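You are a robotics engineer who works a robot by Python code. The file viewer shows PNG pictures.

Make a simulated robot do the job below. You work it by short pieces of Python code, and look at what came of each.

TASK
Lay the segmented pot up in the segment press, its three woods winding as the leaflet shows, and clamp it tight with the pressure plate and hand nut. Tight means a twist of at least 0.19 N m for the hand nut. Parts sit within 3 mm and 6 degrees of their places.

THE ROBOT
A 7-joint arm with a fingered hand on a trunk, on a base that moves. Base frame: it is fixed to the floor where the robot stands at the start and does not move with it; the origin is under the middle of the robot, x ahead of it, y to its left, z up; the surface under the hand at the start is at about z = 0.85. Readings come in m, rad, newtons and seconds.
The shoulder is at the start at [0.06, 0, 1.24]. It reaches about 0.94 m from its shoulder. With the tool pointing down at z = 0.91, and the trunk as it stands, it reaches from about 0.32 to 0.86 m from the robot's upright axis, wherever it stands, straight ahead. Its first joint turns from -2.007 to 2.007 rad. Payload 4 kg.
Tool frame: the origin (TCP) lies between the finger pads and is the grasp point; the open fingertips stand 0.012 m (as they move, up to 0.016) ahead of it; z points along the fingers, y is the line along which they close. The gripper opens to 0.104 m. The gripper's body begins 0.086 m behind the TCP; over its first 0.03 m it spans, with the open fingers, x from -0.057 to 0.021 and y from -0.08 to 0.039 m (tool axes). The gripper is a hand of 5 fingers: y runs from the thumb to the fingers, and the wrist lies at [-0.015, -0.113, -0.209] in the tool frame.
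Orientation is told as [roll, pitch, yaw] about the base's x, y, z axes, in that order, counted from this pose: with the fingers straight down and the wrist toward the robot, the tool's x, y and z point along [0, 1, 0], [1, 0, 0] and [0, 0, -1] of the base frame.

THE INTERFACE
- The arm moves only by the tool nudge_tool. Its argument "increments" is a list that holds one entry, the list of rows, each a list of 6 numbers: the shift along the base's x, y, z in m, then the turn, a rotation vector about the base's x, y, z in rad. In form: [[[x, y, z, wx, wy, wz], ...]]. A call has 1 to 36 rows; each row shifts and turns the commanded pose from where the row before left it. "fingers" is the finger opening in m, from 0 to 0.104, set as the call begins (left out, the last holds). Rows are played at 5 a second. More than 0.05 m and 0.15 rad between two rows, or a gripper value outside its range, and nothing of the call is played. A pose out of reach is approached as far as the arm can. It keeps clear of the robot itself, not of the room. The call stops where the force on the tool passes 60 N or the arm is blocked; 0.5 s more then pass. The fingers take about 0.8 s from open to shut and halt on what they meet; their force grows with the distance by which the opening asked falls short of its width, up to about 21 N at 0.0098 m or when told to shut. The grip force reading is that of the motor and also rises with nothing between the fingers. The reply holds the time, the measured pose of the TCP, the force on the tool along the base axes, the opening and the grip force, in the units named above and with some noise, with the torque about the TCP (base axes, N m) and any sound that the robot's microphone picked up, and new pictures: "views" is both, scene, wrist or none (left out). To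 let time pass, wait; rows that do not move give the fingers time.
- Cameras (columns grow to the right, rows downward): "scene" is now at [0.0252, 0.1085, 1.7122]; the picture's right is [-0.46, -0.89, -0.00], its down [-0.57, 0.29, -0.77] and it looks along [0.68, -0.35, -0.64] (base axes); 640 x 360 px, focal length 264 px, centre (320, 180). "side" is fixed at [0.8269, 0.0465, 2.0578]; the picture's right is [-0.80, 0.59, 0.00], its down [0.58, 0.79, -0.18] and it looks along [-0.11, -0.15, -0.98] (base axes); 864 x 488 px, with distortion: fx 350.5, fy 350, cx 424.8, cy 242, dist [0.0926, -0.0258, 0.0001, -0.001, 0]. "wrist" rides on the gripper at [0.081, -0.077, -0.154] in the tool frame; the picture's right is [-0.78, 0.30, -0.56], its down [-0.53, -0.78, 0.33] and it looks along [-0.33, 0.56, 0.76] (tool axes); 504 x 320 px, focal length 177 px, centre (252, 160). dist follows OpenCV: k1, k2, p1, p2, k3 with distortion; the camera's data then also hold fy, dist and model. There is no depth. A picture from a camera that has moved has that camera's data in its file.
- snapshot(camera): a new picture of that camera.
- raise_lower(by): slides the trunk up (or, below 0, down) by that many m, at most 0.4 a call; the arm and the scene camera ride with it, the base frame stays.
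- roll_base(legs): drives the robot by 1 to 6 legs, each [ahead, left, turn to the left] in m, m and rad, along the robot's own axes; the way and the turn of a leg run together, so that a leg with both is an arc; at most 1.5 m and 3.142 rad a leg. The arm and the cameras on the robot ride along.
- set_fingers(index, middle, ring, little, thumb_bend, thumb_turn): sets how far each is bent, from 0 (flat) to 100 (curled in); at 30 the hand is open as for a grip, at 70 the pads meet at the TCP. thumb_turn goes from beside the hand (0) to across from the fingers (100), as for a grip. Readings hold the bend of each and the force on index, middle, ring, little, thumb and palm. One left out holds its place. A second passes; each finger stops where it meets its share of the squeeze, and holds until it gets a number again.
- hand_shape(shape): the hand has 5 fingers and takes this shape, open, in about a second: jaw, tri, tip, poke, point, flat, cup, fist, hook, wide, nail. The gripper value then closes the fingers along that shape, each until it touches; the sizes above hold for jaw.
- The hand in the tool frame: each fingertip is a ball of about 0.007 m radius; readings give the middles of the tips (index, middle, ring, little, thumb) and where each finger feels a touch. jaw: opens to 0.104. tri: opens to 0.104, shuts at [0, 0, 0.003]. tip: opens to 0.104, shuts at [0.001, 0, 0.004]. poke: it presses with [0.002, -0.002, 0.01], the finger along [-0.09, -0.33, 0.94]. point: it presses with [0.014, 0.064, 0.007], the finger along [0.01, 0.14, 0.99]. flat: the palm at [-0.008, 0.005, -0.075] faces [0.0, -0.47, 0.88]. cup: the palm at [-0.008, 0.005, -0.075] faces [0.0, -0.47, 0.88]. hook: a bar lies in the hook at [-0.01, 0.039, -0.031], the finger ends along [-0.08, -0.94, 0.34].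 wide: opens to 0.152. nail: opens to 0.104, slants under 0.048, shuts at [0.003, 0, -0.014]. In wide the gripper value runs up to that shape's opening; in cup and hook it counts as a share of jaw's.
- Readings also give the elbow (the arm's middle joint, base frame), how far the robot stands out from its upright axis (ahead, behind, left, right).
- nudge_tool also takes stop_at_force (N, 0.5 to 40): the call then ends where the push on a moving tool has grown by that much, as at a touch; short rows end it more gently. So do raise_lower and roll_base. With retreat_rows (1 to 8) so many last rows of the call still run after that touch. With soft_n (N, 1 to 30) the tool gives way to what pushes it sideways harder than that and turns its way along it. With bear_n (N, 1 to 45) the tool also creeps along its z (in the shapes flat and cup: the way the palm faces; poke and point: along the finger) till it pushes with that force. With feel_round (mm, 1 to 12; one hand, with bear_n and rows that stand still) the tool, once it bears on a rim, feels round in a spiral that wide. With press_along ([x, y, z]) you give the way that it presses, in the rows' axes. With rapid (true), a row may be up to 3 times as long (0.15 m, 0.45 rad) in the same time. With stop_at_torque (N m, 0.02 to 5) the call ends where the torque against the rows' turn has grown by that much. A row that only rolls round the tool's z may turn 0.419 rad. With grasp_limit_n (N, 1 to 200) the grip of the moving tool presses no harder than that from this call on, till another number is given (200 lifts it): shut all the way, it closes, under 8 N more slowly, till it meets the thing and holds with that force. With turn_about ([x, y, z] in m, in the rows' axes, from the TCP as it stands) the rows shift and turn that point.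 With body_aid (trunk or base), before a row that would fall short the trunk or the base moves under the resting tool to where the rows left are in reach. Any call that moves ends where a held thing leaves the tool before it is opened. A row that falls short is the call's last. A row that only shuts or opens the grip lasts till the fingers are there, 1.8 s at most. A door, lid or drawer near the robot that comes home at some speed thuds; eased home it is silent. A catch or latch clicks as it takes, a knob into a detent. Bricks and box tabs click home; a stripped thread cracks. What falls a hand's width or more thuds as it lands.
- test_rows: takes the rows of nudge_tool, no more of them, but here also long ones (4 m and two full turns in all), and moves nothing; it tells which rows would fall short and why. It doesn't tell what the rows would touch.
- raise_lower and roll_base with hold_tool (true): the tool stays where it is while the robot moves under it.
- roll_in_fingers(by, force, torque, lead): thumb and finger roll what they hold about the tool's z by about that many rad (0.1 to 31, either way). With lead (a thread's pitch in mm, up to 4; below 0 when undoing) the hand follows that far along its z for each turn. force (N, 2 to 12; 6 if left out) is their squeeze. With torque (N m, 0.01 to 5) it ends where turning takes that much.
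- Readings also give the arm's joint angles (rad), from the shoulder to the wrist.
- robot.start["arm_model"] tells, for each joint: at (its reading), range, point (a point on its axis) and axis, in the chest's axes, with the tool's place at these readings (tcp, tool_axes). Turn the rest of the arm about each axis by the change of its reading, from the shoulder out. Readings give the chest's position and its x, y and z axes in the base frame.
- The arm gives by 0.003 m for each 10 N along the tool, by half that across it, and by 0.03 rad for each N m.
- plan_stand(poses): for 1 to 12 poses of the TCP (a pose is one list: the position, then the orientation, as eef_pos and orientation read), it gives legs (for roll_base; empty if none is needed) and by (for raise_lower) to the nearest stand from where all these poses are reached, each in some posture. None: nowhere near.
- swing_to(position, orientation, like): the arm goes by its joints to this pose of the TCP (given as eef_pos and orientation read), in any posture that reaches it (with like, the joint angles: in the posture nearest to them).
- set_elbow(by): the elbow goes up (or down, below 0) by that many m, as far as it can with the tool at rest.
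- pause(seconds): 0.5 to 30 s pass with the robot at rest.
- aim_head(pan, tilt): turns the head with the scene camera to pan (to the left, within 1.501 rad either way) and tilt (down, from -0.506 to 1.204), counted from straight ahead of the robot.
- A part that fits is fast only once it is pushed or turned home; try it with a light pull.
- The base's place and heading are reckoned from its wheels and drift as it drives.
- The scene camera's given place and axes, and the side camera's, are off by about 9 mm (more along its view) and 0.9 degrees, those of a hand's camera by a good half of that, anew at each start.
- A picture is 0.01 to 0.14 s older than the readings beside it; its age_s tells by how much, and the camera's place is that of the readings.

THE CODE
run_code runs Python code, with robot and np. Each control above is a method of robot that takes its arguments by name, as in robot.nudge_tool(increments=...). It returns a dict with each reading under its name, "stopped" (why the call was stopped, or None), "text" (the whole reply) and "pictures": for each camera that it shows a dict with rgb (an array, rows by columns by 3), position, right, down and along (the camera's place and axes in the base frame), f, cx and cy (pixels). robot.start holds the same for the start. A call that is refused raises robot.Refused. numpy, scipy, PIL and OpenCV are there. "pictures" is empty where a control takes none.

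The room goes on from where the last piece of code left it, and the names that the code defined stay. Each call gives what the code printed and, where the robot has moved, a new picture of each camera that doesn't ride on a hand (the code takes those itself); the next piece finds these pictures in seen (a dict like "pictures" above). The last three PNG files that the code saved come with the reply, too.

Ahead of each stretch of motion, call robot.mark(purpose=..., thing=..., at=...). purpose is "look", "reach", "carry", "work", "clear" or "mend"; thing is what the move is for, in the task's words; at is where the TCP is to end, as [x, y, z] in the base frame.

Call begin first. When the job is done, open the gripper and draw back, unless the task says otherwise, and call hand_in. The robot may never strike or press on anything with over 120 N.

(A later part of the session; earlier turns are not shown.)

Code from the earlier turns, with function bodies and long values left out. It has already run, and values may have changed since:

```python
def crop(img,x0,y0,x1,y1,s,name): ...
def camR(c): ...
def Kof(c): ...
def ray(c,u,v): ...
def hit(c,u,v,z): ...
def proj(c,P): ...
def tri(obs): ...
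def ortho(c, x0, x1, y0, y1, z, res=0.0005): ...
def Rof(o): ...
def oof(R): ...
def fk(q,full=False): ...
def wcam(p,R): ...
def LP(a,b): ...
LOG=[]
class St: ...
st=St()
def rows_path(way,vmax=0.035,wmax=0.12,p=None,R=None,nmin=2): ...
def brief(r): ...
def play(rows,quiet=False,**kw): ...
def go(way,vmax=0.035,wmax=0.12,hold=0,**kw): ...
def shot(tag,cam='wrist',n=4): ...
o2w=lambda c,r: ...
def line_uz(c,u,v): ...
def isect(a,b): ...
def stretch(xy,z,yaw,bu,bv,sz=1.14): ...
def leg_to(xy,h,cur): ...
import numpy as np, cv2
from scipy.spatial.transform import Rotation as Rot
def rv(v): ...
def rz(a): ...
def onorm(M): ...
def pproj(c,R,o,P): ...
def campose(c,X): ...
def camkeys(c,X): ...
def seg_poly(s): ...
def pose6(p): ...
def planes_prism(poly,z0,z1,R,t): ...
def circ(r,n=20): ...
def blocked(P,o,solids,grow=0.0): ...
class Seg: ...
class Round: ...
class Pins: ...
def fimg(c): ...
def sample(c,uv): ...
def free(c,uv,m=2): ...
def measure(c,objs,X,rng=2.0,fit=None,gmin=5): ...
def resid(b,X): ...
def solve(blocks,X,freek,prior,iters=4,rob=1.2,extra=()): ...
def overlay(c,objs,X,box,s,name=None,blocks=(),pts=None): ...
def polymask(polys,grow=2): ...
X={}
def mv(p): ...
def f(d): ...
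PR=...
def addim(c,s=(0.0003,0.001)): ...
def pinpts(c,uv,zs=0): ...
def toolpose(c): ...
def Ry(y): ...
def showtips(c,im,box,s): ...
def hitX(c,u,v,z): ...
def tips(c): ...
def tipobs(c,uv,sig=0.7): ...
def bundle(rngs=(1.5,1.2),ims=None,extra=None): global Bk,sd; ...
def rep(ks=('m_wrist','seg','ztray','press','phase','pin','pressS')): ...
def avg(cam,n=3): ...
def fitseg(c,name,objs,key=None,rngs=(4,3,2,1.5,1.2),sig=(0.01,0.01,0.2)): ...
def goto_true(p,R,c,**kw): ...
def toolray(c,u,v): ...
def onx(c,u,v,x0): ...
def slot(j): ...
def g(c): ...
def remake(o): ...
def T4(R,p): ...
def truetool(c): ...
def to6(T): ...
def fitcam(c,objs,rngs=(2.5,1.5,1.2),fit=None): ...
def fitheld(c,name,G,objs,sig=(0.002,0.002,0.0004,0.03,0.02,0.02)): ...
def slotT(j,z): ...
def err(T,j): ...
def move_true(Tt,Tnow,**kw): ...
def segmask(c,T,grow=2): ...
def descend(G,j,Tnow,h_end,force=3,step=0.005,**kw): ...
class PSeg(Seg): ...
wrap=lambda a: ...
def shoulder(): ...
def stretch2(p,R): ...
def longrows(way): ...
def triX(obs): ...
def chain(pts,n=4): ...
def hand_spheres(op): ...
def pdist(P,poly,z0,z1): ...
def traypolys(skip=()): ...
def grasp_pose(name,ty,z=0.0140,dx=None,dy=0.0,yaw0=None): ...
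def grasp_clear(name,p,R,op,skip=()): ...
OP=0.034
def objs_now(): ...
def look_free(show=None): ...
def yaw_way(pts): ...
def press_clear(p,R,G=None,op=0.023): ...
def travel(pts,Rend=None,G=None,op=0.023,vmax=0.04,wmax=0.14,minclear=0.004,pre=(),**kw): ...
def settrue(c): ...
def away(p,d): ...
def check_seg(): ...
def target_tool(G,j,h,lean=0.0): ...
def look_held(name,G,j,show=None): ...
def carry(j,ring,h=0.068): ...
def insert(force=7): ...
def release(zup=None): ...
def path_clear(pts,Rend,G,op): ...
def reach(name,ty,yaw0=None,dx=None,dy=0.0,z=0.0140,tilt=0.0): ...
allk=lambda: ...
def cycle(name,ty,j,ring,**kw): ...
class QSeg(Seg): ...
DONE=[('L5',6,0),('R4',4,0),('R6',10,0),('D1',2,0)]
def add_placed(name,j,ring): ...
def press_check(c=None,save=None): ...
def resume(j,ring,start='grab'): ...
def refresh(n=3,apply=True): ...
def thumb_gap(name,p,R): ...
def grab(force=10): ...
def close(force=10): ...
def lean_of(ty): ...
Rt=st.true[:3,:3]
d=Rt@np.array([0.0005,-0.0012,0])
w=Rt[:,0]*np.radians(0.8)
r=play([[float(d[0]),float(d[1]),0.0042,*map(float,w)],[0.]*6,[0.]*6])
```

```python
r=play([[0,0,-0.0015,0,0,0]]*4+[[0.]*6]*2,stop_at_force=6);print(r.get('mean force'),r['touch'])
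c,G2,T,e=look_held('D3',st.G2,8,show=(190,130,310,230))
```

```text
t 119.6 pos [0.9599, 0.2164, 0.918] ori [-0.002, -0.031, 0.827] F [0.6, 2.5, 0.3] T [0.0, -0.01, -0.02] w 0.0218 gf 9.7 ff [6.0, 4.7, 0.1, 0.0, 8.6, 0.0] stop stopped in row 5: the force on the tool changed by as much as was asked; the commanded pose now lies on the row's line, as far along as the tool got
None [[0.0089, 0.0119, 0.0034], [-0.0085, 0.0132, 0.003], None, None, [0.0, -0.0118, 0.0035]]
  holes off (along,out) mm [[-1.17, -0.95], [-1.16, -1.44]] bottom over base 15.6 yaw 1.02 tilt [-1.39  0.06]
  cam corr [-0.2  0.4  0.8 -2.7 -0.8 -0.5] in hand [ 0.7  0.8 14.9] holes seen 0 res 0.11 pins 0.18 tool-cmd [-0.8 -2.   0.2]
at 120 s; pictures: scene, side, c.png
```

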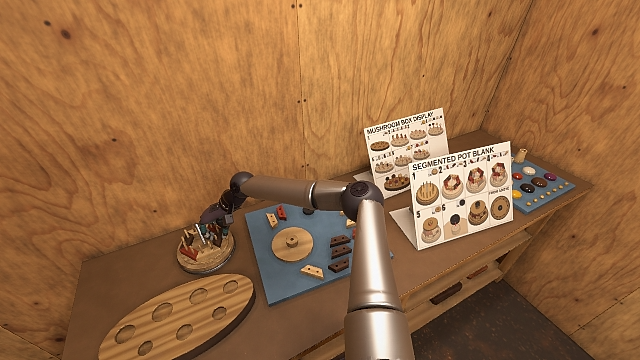

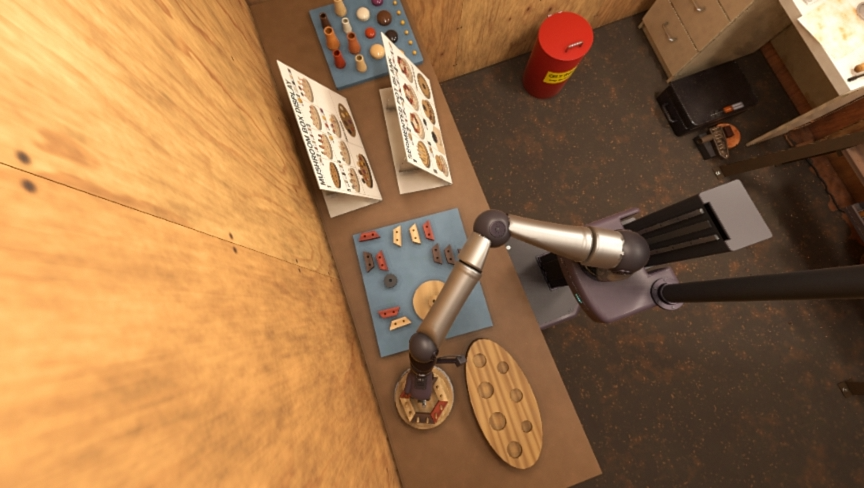

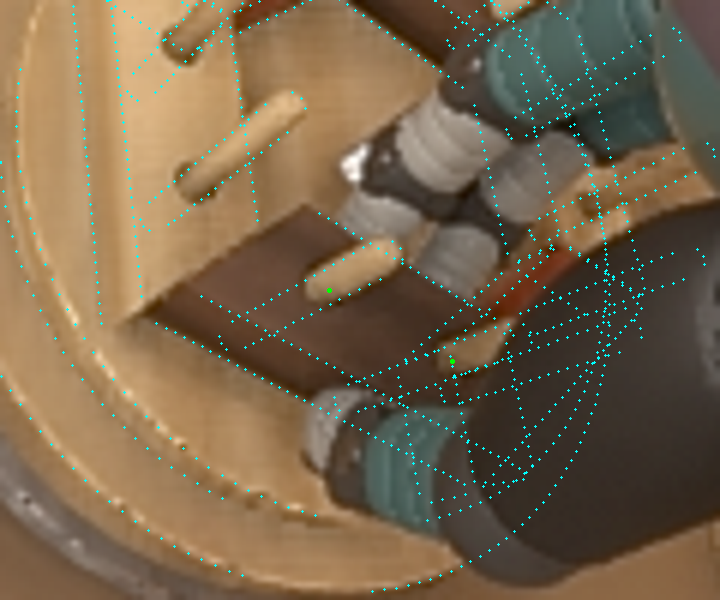

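```python
Rt=st.true[:3,:3];d=Rt@np.array([0.0019,0.0001,0]);w=np.array([0,0,-0.008])
r=play([[float(d[0]),float(d[1]),0.0,*map(float,w)],[0.]*6]+[[0,0,-0.0015,0,0,0]]*3+[[0.]*6]*2,stop_at_force=8);print(r.get('mean force'),Rt.T@r['contact_force'],r['touch'])
c,G2,T,e=look_held('D3',st.G2,8,show=(190,130,310,230));crop(g(c)['rgb'],200,155,290,215,14,'b.png')
```

```text
t 121.2 pos [0.9596, 0.2159, 0.9171] ori [-0.003, -0.03, 0.82] F [1.7, -0.2, 7.2] T [0.02, -0.02, -0.01] w 0.0218 gf 9.8 ff [5.6, 4.9, 0.0, 0.0, 9.1, 0.0] stop None
[1.93, -0.16, 7.01] [-1.3975  1.2114 -7.1659] [[0.0075, 0.0119, 0.0039], [-0.0085, 0.0125, 0.0026], None, None, [0.0001, -0.0126, 0.0028]]
  holes off (along,out) mm [[0.77, -1.54], [0.78, -2.12]] bottom over base 14.4 yaw 1.20 tilt [-1.54  0.08]
  cam corr [-0.1  0.3  0.6 -1.1 -1.5 -0.4] in hand [ 2.   1.2 14.8] holes seen 0 res 0.11 pins 0.17 tool-cmd [ 0.1 -2.7  3.4]
at 121 s; pictures: scene, side, c.png, b.png
```

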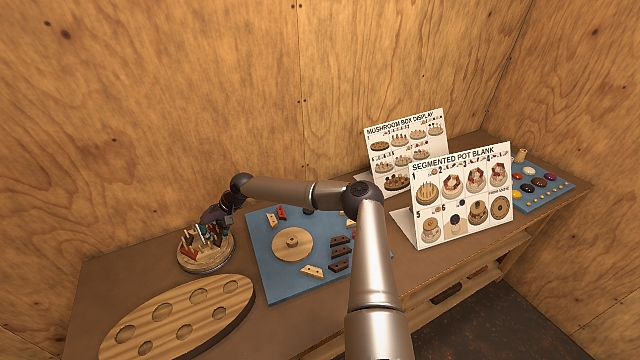

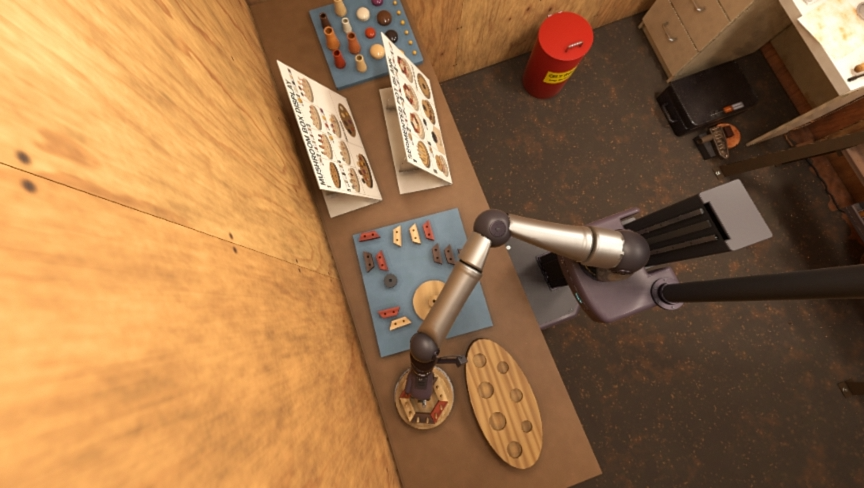

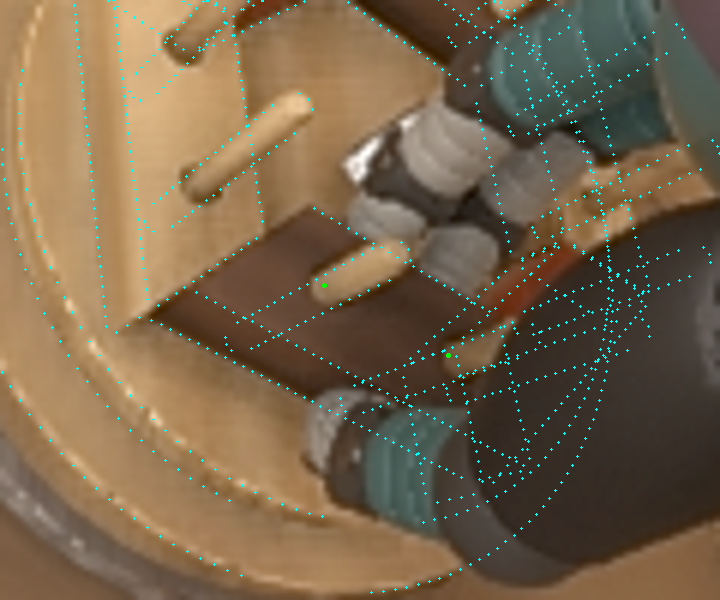

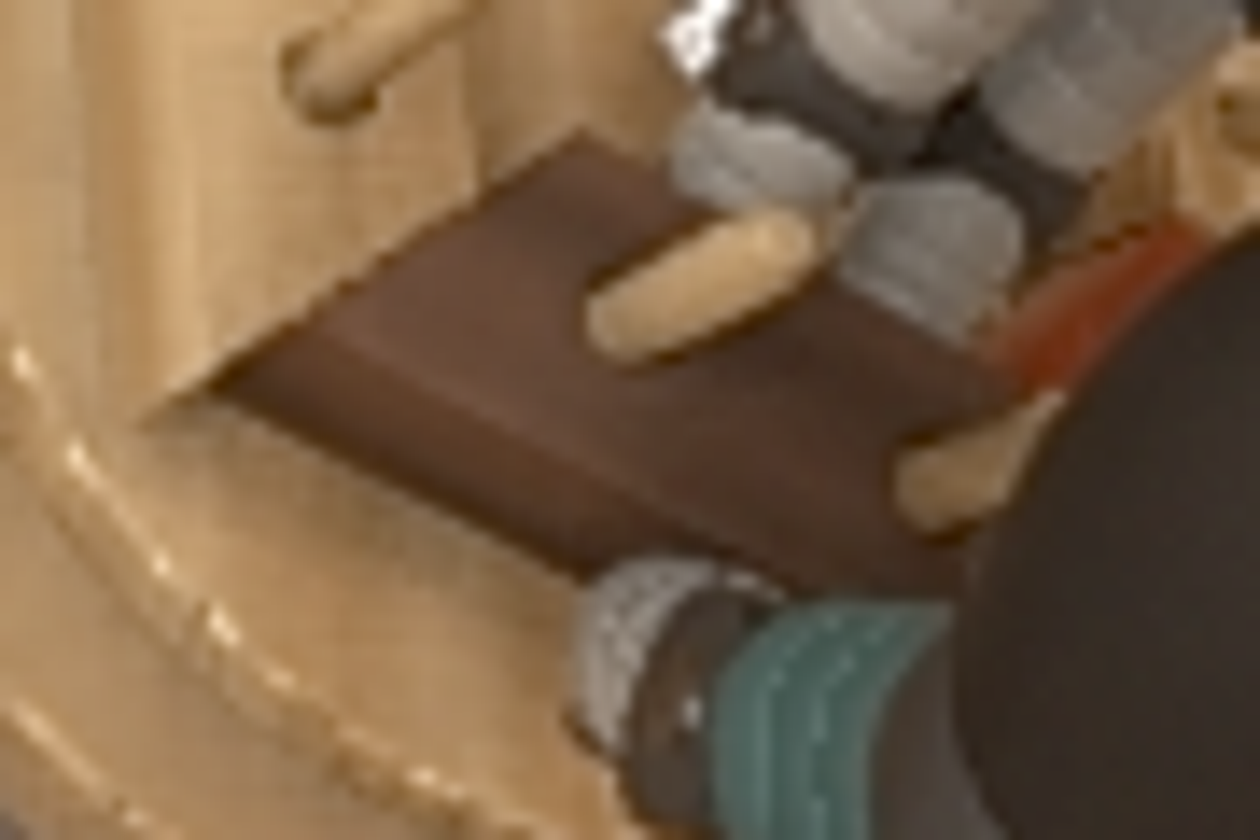

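```python
class OSeg(QSeg):
    def __init__(s,name,j,ring): QSeg.__init__(s,name,j,ring);s.keys=['press','phase','O'+name,'seg']
    def pose(s,X):
        R,t=QSeg.pose(s,X);o=X['O'+s.name];return R@rz(o[2]),t+R@[o[0],o[1],0]
def ring_fit(cs,names=None,freeseg=False):
    Y={k:v.copy() for k,v in X.items()};dn={d[0]:d for d in DONE};pr=dict(PR)
    for d in DONE: Y['O'+d[0]]=np.zeros(3);pr['O'+d[0]]=(0,[0.0008,0.0008,0.025])
    pr['press']=(X['press'],[0.001,0.001,1e-4]);pr['phase']=(X['phase'],[0.02])
    for rng in (1.5,1.2):
        B=[b for c in cs for b in measure(c,[OSeg(*dn[o.name]) if type(o).__name__=='PSeg' else o for o in c['objs']],Y,rng)]
        s=solve(B,Y,['press','phase']+['n_'+c['tag'] for c in cs]+['O'+d[0] for d in DONE]+(['seg'] if freeseg else []),pr,iters=2,rob=1.5)
    for d in DONE: print(d,'along,out mm, yaw deg',np.round(Y['O'+d[0]]*[1000,1000,57.3],2),'+-',np.round(s['O'+d[0]]*[1000,1000,57.3],2))
    print('phase',np.degrees(Y['phase']-X['phase']),Y['seg']);return Y
cs=[c for c in LOG if c['cam']=='wrist' and c['tag'][0] in 'fh' and 'objs' in c];print([c['tag'] for c in cs])
Y=ring_fit(cs[-7:-4]);Y=ring_fit(cs[-3:])
cF=cs[-7];crop(g(cF)['rgb'],130,170,260,320,8,'a.png');crop(g(cs[-6])['rgb'],180,120,300,220,10,'b.png')
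```

```text
['h21', 'h22', 'h23', 'h24', 'f25', 'h28', 'h29', 'f30', 'h33', 'h34', 'f35', 'h38', 'h39', 'f40', 'h43', 'h44', 'f45', 'h48', 'h49', 'h50', 'h51', 'h52', 'h53']
('L5', 6, 0) along,out mm, yaw deg [ 0.15  0.06 -0.81] +- [0.12 0.05 0.14]
('R4', 4, 0) along,out mm, yaw deg [-0.38 -0.1  -0.76] +- [0.12 0.07 0.21]
('R6', 10, 0) along,out mm, yaw deg [-0.06  0.55 -0.01] +- [0.46 0.13 0.4 ]
('D1', 2, 0) along,out mm, yaw deg [ 0.34  0.64 -0.34] +- [0.22 0.09 0.28]
('L1', 0, 0) along,out mm, yaw deg [-0.2   0.43 -0.37] +- [0.2  0.12 0.35]
phase [0.1042] [0.0125 0.0122 0.0297 0.0181 0.014 ]
('L5', 6, 0) along,out mm, yaw deg [ 1.25 -0.12 -0.44] +- [0.14 0.06 0.14]
('R4', 4, 0) along,out mm, yaw deg [ 0.26  0.31 -0.74] +- [0.13 0.06 0.17]
('R6', 10, 0) along,out mm, yaw deg [-0.48 -0.64  0.38] +- [0.49 0.31 0.99]
('D1', 2, 0) along,out mm, yaw deg [-0.42  1.04 -0.28] +- [0.28 0.15 0.49]
('L1', 0, 0) along,out mm, yaw deg [-0.41  0.49  0.17] +- [0.34 0.53 1.16]
phase [0.1693] [0.0125 0.0122 0.0297 0.0181 0.014 ]
at 121 s; pictures: a.png, b.png
```

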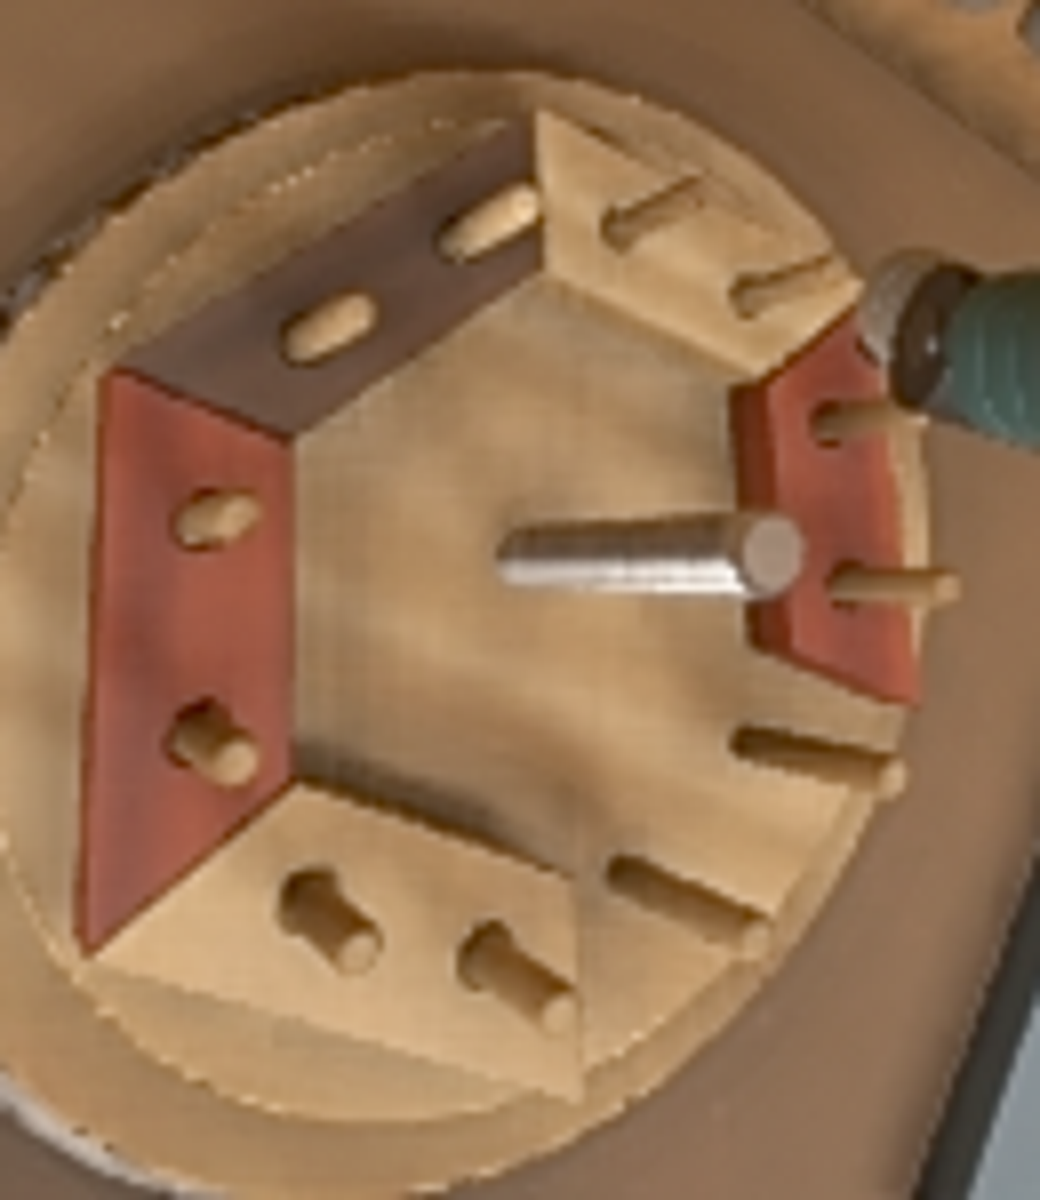

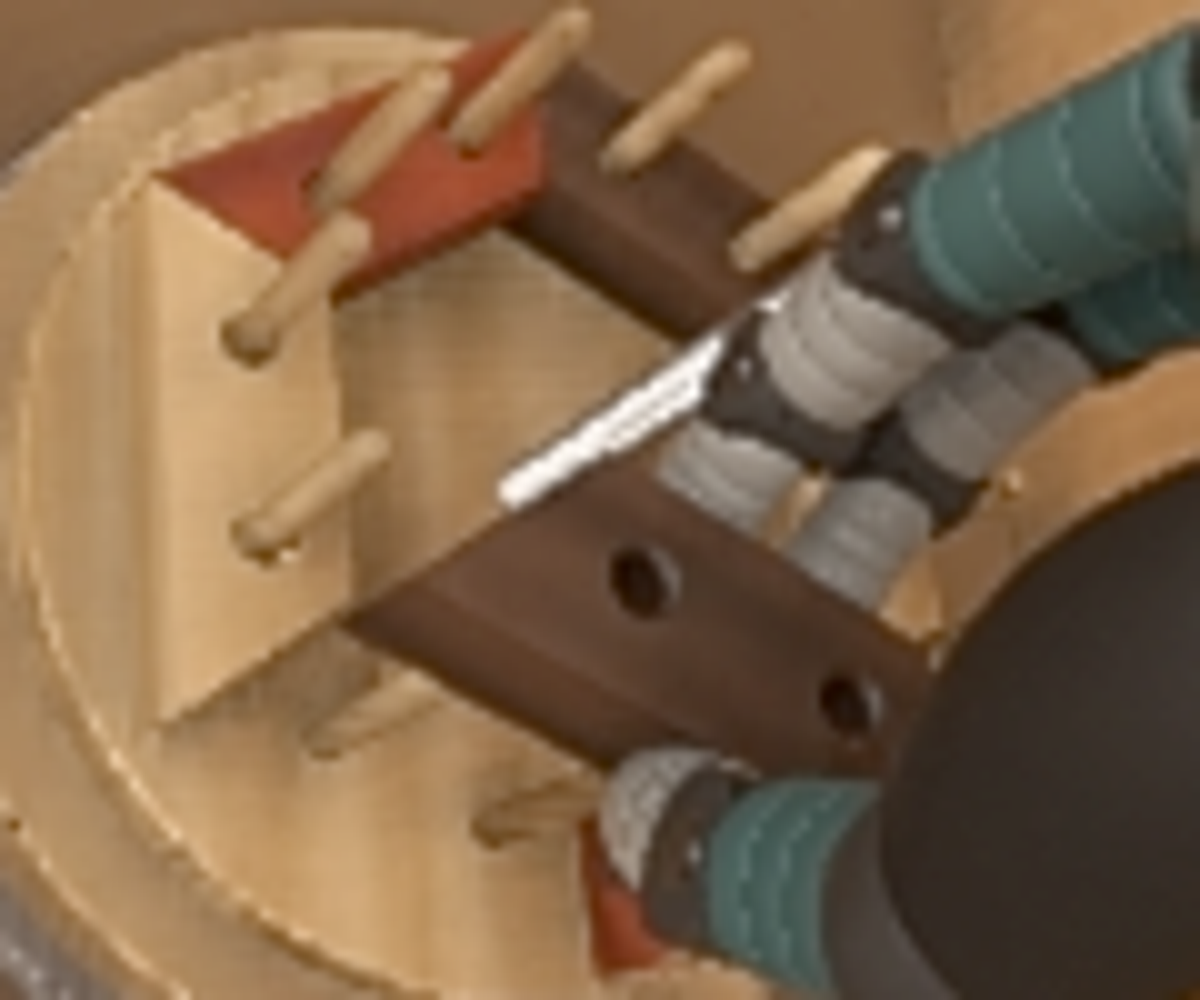

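```python
Rt=st.true[:3,:3];tx,ty_=Rt[:,0],Rt[:,1]
def rw(dx=0,dy=0,dz=0,roll=0,yaw=0):
    d=tx*dx+ty_*dy+np.array([0,0,dz]);w=ty_*np.radians(roll)+np.array([0,0,np.radians(yaw)]);return [float(v) for v in (*d,*w)]
r=play([rw(dz=0.004,roll=0.8),rw(dz=0.001,roll=1.2)])
rows=[rw()]*4+[rw(dx=-0.0006,roll=-0.4)]*3+[rw(roll=-0.6)]*3+[rw(dx=0.0005,roll=0.5)]*2+[rw()]*2
r=play(rows,bear_n=2);print(r['text'])
c,G2,T,e=look_held('D3',st.G2,8,show=(190,130,310,230));crop(g(c)['rgb'],200,155,290,215,14,'b.png')
```

```text
t 122.3 pos [0.9596, 0.2158, 0.9186] ori [0.03, -0.031, 0.821] F [2.4, -1.3, -0.2] T [-0.01, -0.01, -0.01] w 0.0215 gf 9.9 ff [5.0, 3.9, 0.1, 0.1, 8.3, 0.0] stop None
t 125.3 pos [0.9605, 0.2156, 0.9151] ori [-0.004, -0.026, 0.824] F [1.5, 0.3, 2.4] T [-0.02, -0.02, -0.02] w 0.0222 gf 10.4 ff [5.2, 4.9, 0.0, 0.1, 8.9, 0.0] stop None
t: 125.3
eef_pos: [0.9605, 0.2156, 0.9151]
orientation: [-0.004, -0.026, 0.824]
contact_force: [1.5, 0.3, 2.4]
mean force: [1.97, 0.15, 0.86]
torque: [-0.02, -0.02, -0.02]
gripper_width: 0.0222
gripper_force: 10.4
shape: tri
bend: [63.0, 63.0, 100.0, 100.0, 62.0, 100.0]
finger forces: [5.2, 4.9, 0.0, 0.1, 8.9, 0.0]
fingertips: [[0.0091, 0.0168, 0.0038], [-0.0083, 0.0175, 0.0027], [-0.0252, -0.0036, -0.0651], [-0.0366, -0.006, -0.0704], [0.0003, -0.018, 0.0038]]
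touch: [[0.009, 0.012, 0.0036], [-0.0099, 0.0134, 0.0028], -, -, [-0.0002, -0.0136, 0.0031]]
joint angles: [0.506, 1.435, 1.319, 1.227, -0.988, 0.789, -0.609]
elbow: [0.5727, -0.0127, 1.1841]
joints allow a turn about the tool's z of: [3.142, -1.222]
trunk travel left (down, up): [-0.72, 0.27]
robot x, y, heading: [0.2654, 0.2512, -0.282]
stands out: [0.738, 0.276, 0.276, 0.276]
chest position: [0.2708, 0.25, 1.1387]
chest axes: [[0.9595, -0.2817, -0.0023], [0.2817, 0.9595, -0.0004], [0.0023, -0.0003, 1.0]]
head pan, tilt: [-0.476, 0.696]
  holes off (along,out) mm [[0.63, -0.93], [0.63, -1.54]] bottom over base 11.9 yaw 1.25 tilt [-0.65  0.06]
  cam corr [-0.5 -0.9  1.1 -0.2 -2.2 -0.4] in hand [ 1.9  0.8 14.8] holes seen 0 res 0.11 pins 0.20 tool-cmd [-1.8 -0.7 -0.8]
at 125 s; pictures: scene, side, c.png, b.png
```

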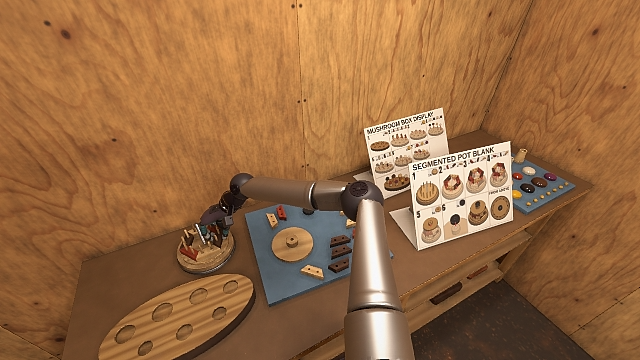

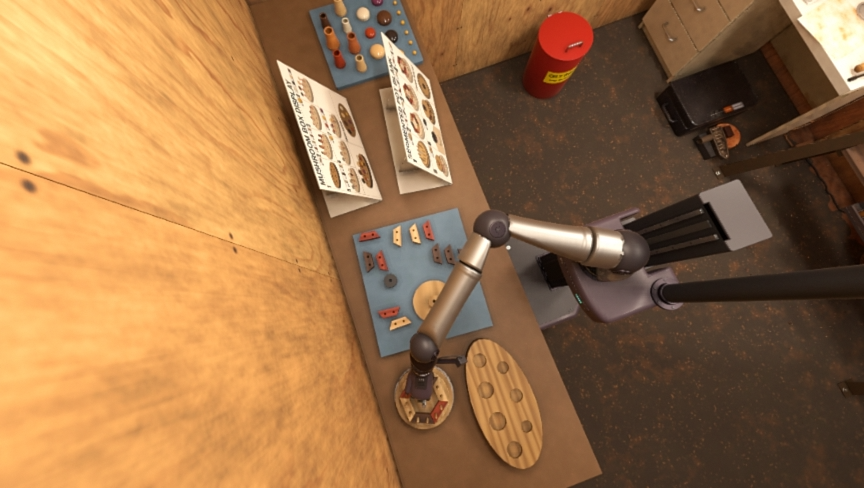

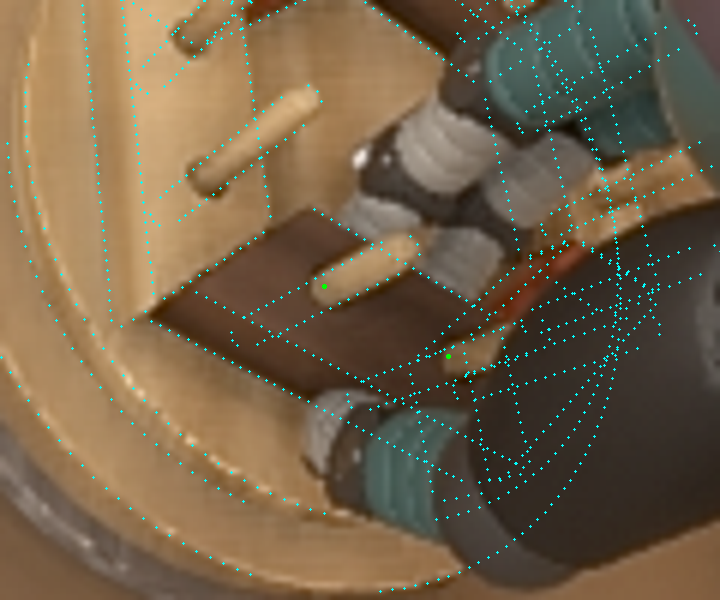

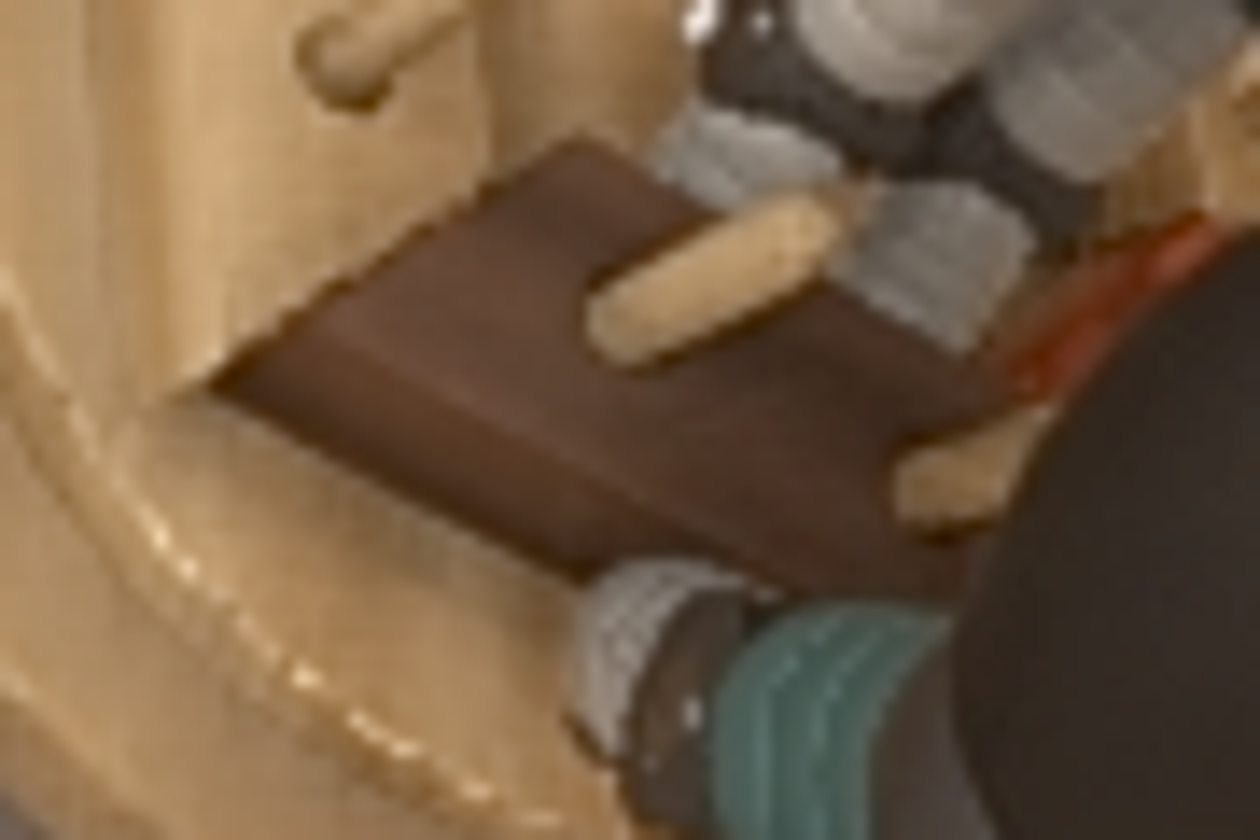

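```python
robot.mark(purpose='carry',thing='dark segment',at=[0.96,0.216,0.912])
r=play([rw(dz=-0.0015,dx=-0.0002,dy=0.0002)]*2,stop_at_force=6)
c,G2,T,e=look_held('D3',st.G2,8)
if r['contact_force'][2]<4: print(release())
```

```text
t 126.1 pos [0.9591, 0.2165, 0.9117] ori [-0.004, -0.026, 0.824] F [1.4, 0.0, 1.8] T [-0.01, 0.01, 0.0] w 0.0222 gf 10.1 ff [5.2, 4.9, 0.0, 0.1, 9.0, 0.0] stop None
  holes off (along,out) mm [[1.6, -1.02], [1.6, -1.55]] bottom over base 9.1 yaw 1.10 tilt [-0.63 -0.03]
  cam corr [ 0.1 -0.3 -0.3 -0.1 -0.5 -0.7] in hand [ 2.7  0.7 14.8] holes seen 0 res 0.14 pins 0.23 tool-cmd [-2.4 -0.5 -0.5]
t 127.9 pos [0.9584, 0.2161, 0.9822] ori [-0.005, -0.027, 0.824] F [-0.9, 0.4, -0.1] T [0.05, 0.01, 0.01] w 0.0349 gf 0.1 ff [0.0, 0.0, 0.1, 0.0, 0.0, 0.0] stop None
   placed off mm/deg [-0.   0.4 -0.4 -0.5  0.1 -0.1] res 0.06 pts 77
True
at 128 s; pictures: scene, side, c.png
```

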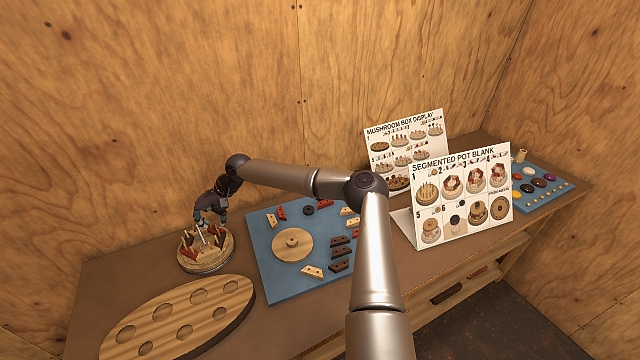

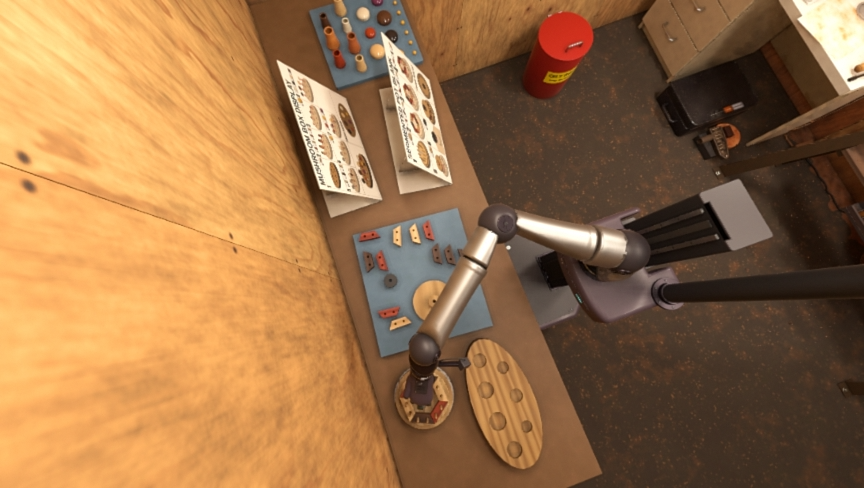

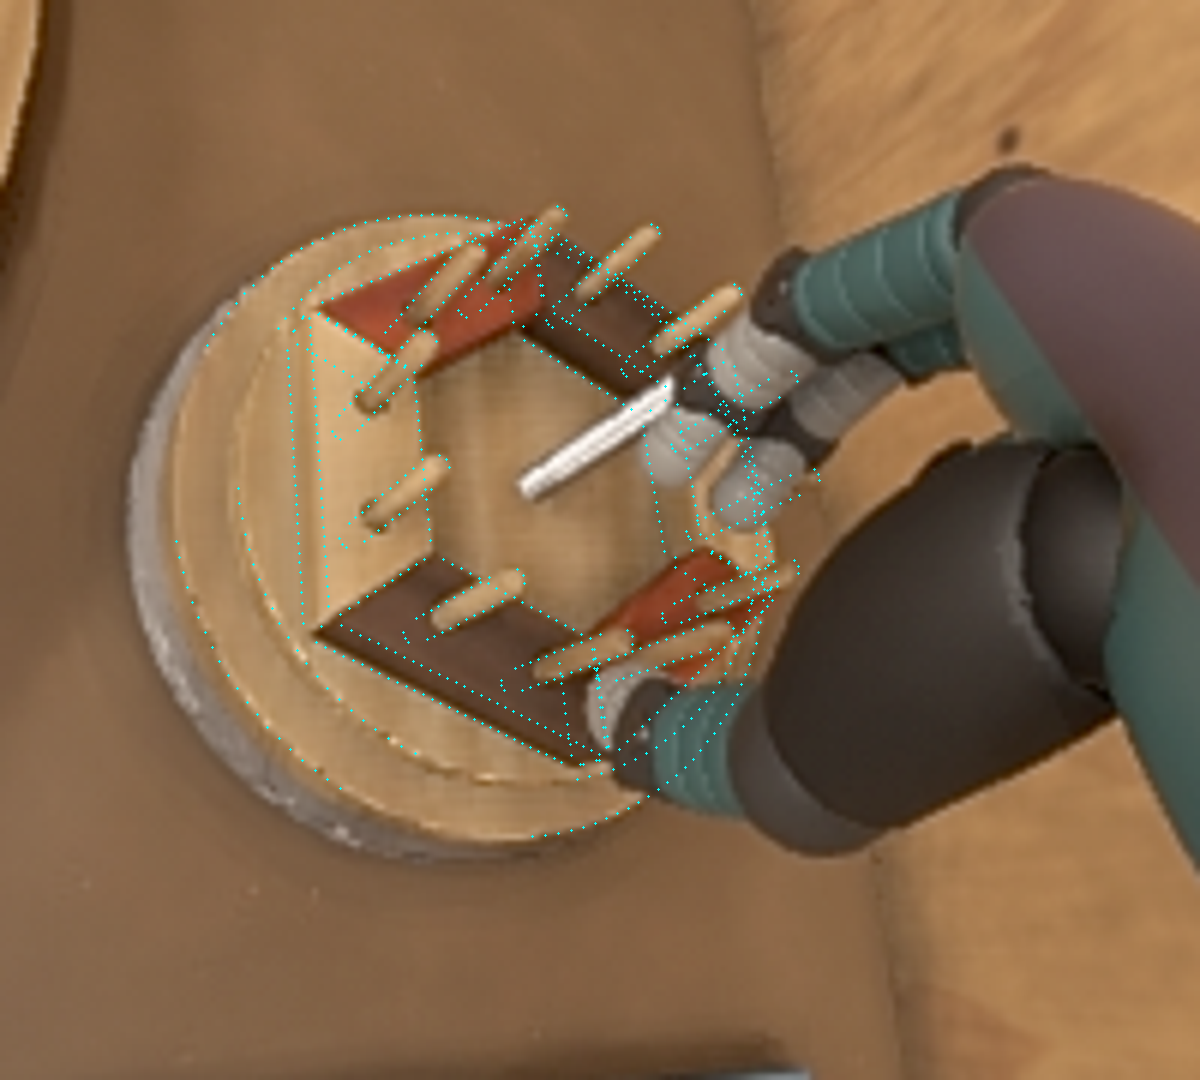

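```python
def neighbours(j,ring):
    """+1: a neighbour at the slot's +x (clockwise) end, -1: at the other"""
    js=[d[1] for d in DONE if d[2]==ring];return [s for s,k in ((1,(j-2)%12),(-1,(j+2)%12)) if k in js]
def Gmix():
    G=st.G2.copy();dR=Rot.from_matrix(st.G[:3,:3].T@G[:3,:3]).as_rotvec();G[:3,:3]=st.G[:3,:3]@rv(dR*[0.5,0.5,1]);return G
def fl(rows): return [[float(x) for x in a] for a in rows]
def downrows(H,step=0.005): n=max(1,int(np.ceil(H/step)));return [[0,0,-H/n,0,0,0]]*n
def report_in(h_seat):
    r=st.r;c,G2,T,e=look_held(st.gp['name'],st.G2,st.j,show=(150,90,340,250));st.h=(st.true@st.G2)[2,3]-X['press'][2];print('   hand says height %.1f (seat %.1f)'%(st.h*1000,h_seat*1000))
    if max(r['finger forces'][2:4])>0.5: print('   touch',r.get('touch'))
    return st.h<h_seat+0.003
def insert(force=6):
    name,ty=st.gp['name'],st.gp['ty'];G=Gmix();nb=neighbours(st.j,st.ring);S_=slotT(st.j,0);ax,ay=S_[:3,0],S_[:3,1]
    seat=0.018*st.ring;Tn=st.true;T1=target_tool(G,st.j,0.058,lean_of(ty));d=T1[:3,3]-Tn[:3,3];w=Rot.from_matrix(T1[:3,:3]@Tn[:3,:3].T).as_rotvec()
    rows=[[d[0]*.6,d[1]*.6,d[2]*.4,*(w*.6)],[d[0]*.4,d[1]*.4,d[2]*.6,*(w*.4)]]+[[0,0,-0.003,0,0,0]]*3
    b=(-ax*nb[0]*0.0008+ay*0.0005) if len(nb)==1 else (ay*0.0005 if nb else np.zeros(3))
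    rows+=[[b[0]/2,b[1]/2,-0.0045,0,0,0]]*2     # now at 40 mm
    if len(nb)==2:
        r=play(fl(rows)+[[0.]*6]*2,stop_at_force=force)
        if r['stopped']: return report_in(seat)
        F=np.array(r['mean force']);fx,fy=F@ax,F@ay;sx=fx/2400+(0.0003*np.sign(fx) if abs(fx)>0.5 else 0);sy=np.clip((fy+0.8)/2400,-0.001,0.0012);print('   side force',round(fx,1),round(fy,1),'shift',round(sx*1000,1),round(sy*1000,1))
        b=ax*sx+ay*sy;rows=[[b[0],b[1],-0.001,0,0,0]]+downrows(0.006,0.003)+downrows(0.033-seat+0.0005)
    else: rows+=downrows(0.040-seat+0.0005)
    r=play(fl(rows),stop_at_force=force)
    return report_in(seat)
refresh(1)
for dx in (-0.008,-0.004,0,0.004,0.008):
    p,R,y=grasp_pose('D2','A',dx=dx,dy=-0.003);print(dx,grasp_clear('D2',p,R,OP),thumb_gap('D2',p,R))
```

```text
press shift mm [-0.4 -0.1 -0. ] turn deg -0.17 +- 0.13 [[0.3, -0.2, 0.0, -0.8, -2.7, 0.6]]
-0.008 {'thumb-R2': np.float64(-5.4)} (np.float64(0.008254984095686457), (np.float64(0.0056667202522053045), 'R2'))
-0.004 {'thumb-R2': np.float64(-5.7)} (np.float64(0.008254977347867396), (np.float64(0.005211367102370186), 'R2'))
0 {'thumb-R2': np.float64(-6.0)} (np.float64(0.00825497664551692), (np.float64(0.004756009541276198), 'R2'))
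0.004 {'thumb-R2': np.float64(-6.2)} (np.float64(0.008254969897697861), (np.float64(0.00430065639144108), 'R2'))
0.008 {'thumb-R2': np.float64(-6.2)} (np.float64(0.008254963149878804), (np.float64(0.003845303241605961), 'R2'))
at 128 s; pictures: none, as the robot has not moved
```

```python
def grab(force=10):
    k=st.gp;name=k['name'];p,R,y=grasp_pose(name,k['ty'],k['z'],k['dx'],k['dy'],k['yaw0']);R=R@rv([0,k['tilt'],0])
    cl=grasp_clear(name,p,R,OP);need=-min([v for kk,v in cl.items() if kk.startswith('thumb')]+[0])/1000;ty_=R[:,1]*[1,1,0]
    own,(oth,on)=thumb_gap(name,p,R);print('   clearance',cl,'thumb to own %.1f, to %s %.1f'%(own*1000,on,oth*1000))
    Tn=st.true;w=Rot.from_matrix(R@Tn[:3,:3].T).as_rotvec()
    if need>0 and own+oth<0.0152:
        y1=(own-oth)/2;y2=need/0.85+0.0005;p1=p+ty_*y1+[0,0,0.0118];d=p1-Tn[:3,3];a=ty_*(y2+0.0025-y1);b=-ty_*0.0025;print('   entry %.1f end %.1f'%(y1*1000,y2*1000))
        rows=[[d[0]*.6,d[1]*.6,d[2]*.35,*(w*.6)],[d[0]*.4,d[1]*.4,d[2]*.35,*(w*.4)],[0,0,d[2]*.2,0,0,0],[0,0,d[2]*.1,0,0,0],[*(a*.5),0,0,0],[*(a*.5),0,0,0],[b[0],b[1],-0.0018,0,0,0],[0,0,-0.005,0,0,0],[0,0,-0.005,0,0,0]]
    else:
        p1=p.copy();p2=p.copy()
        if need>0: p1=p+ty_*np.clip((own-oth)/2,-0.003,own-0.0078);p2=p+ty_*(need/0.85+0.0005);print('   entry %.1f end %.1f'%((p1-p)@ty_*1000,(p2-p)@ty_*1000))
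        d=p1-Tn[:3,3];H=-d[2]-0.006;e=p2-p1
        rows=[[d[0]*.6,d[1]*.6,-H*.3,*(w*.6)],[d[0]*.4,d[1]*.4,-H*.3,*(w*.4)],[0,0,-H*.22,0,0,0],[0,0,-H*.18,0,0,0],[e[0]*.6,e[1]*.6,-0.0035,0,0,0],[e[0]*.4,e[1]*.4,-0.0025,0,0,0]]
    r=play(fl(rows),stop_at_force=5)
    if r['stopped'] or max(r['finger forces'])>2: 
        c=look_free(show=(180,120,340,260));settrue(c);print('   not down?',st.true[:3,3]-p);return False
    return close(force)
ok=reach('D2','A',dx=-0.001,dy=-0.003)
if ok: ok=grab()
print(ok)
```

```text
rows 13 press clearance 17.7 mm max u 0.975 every row is in reach
t 131.0 pos [0.8906, -0.1979, 0.9167] ori [-0.001, -0.005, -0.407] F [-0.2, 0.5, 0.0] T [0.0, 0.0, -0.02] w 0.0349 gf 0.0 ff [0.0, 0.0, 0.0, 0.0, 0.1, 0.1] stop None
  elbow [0.4652, -0.0689, 1.2512] joints [0.857, 1.255, 0.927, 1.066, -1.075, 0.567, 0.195]
   D2 moved mm/deg [ 0.7 -0.3 -0.1] res 0.09 holes 1 edge pts 89 cam corr [-0.1 -0.3 -0.3 -1.9 -4.8 -1.5] tool-cmd [-1.5 -1.2 -1.6]
   clearance {'thumb-R2': np.float64(-5.4)} thumb to own 8.3, to R2 5.6
   entry 1.3 end 6.9
t 133.5 pos [0.8947, -0.2002, 0.8838] ori [-0.001, -0.005, -0.407] F [0.1, -0.6, -0.2] T [0.0, -0.03, 0.01] w 0.0349 gf 0.0 ff [0.0, 0.0, 0.0, 0.0, 0.2, 0.0] stop None
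t 134.8 pos [0.8946, -0.2003, 0.8835] ori [-0.003, -0.005, -0.407] F [0.6, 0.0, -0.5] T [-0.03, -0.03, -0.02] w 0.021 gf 10.2 ff [4.6, 4.0, 0.1, 0.0, 8.6, 0.1] stop None
   touch [[0.0094, 0.0119, 0.0034], [-0.0088, 0.0117, 0.0043], None, None, [-0.0005, -0.013, 0.0028]]
   in hand [-1.4 -1.4 14.3] turn 1.2 res 0.19 holes 2
   neighbour R2 [-0.3  0.8 -0.3] 0.20
True
at 135 s; pictures: scene, side, a.png, b.png
```

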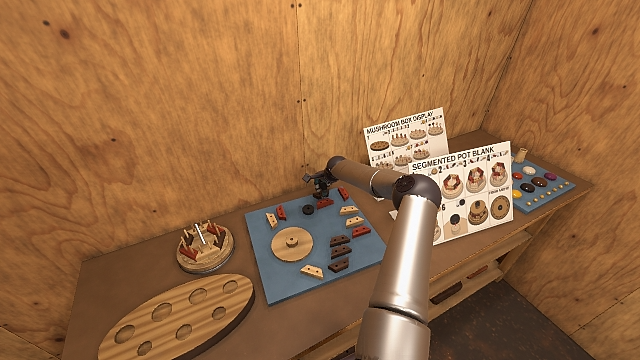

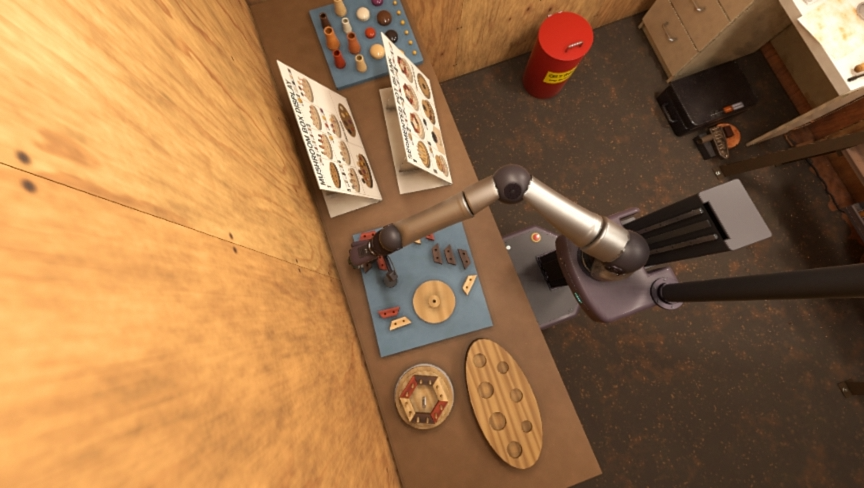

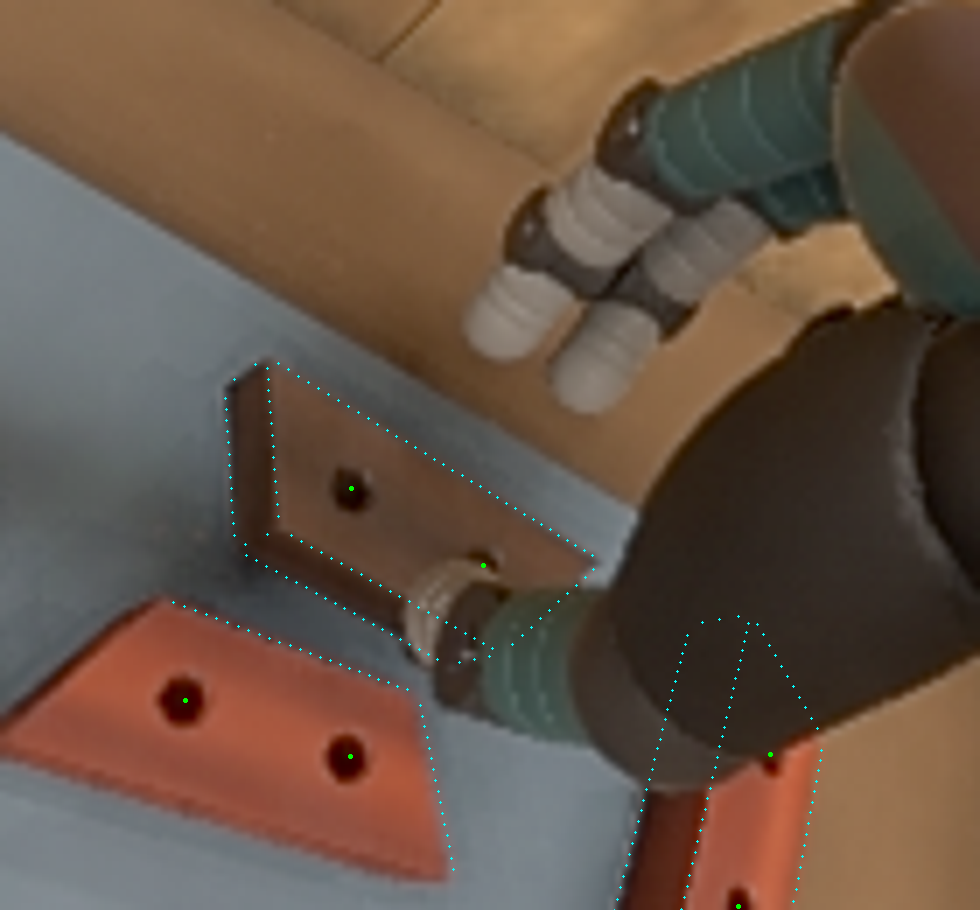

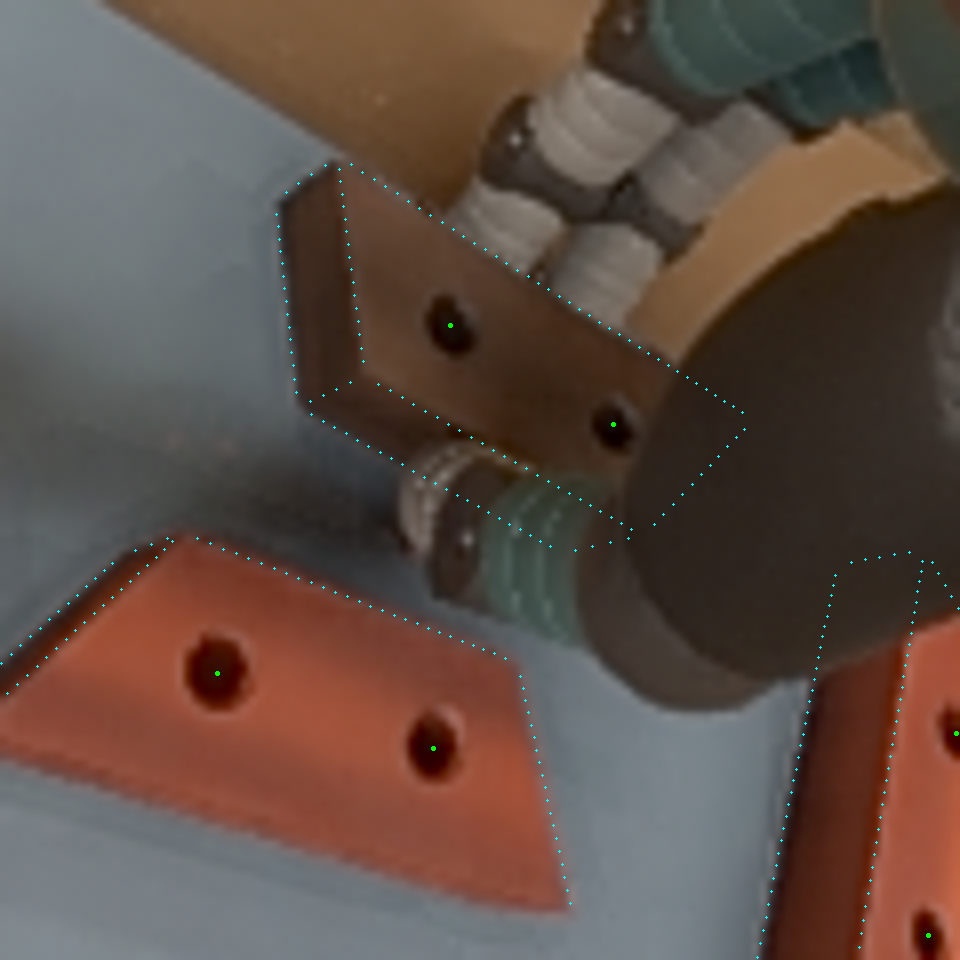

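```python
resume(3,1,'carry')
```

```text
rows 18 press clearance 8.8 mm max u 0.982 every row is in reach
t 139.8 pos [1.0007, 0.3088, 0.971] ori [0.0, -0.002, 1.352] F [-0.2, 0.0, -0.3] T [-0.03, 0.01, 0.02] w 0.0192 gf 10.6 ff [4.8, 4.7, 0.1, 0.1, 9.4, 0.0] stop None
  holes off (along,out) mm [[-0.43, -2.07], [-0.42, -1.18]] bottom over base 68.0 yaw -1.83 tilt [-0.31 -0.91]
  cam corr [ 0.3  0.4 -0.1 -1.5 -4.1  1.7] in hand [-1.7 -1.9 14.6] holes seen 2 res 0.13 pins 0.22 tool-cmd [-2.5 -1.2 -1. ]
t 142.7 pos [1.0023, 0.3102, 0.9217] ori [0.0, -0.004, 1.384] F [1.8, -0.3, 2.2] T [0.05, 0.01, -0.03] w 0.0195 gf 9.9 ff [5.0, 5.1, 0.0, 0.1, 9.8, 0.0] stop None
  holes off (along,out) mm [[-0.16, -0.2], [-0.16, -0.11]] bottom over base 19.0 yaw -0.19 tilt [-0.37 -1.39]
  cam corr [-0.2  0.6 -0.2  4.  -4.9  3.2] in hand [-2.4 -1.5 14.7] holes seen 0 res 0.09 pins 0.21 tool-cmd [-3.4 -1.5  0.6]
   hand says height 19.0 (seat 18.0)
t 144.5 pos [1.0024, 0.3128, 1.0036] ori [0.0, -0.004, 1.385] F [-1.1, 0.5, 0.1] T [0.02, 0.01, -0.03] w 0.0338 gf 0.1 ff [0.0, 0.1, 0.1, 0.1, 0.1, 0.1] stop None
   placed off mm/deg [-0.3  0.4  0.5 -0.1 -0.8 -0. ] res 0.13 pts 83
done D2
at 144 s; pictures: scene, side, c.png
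```

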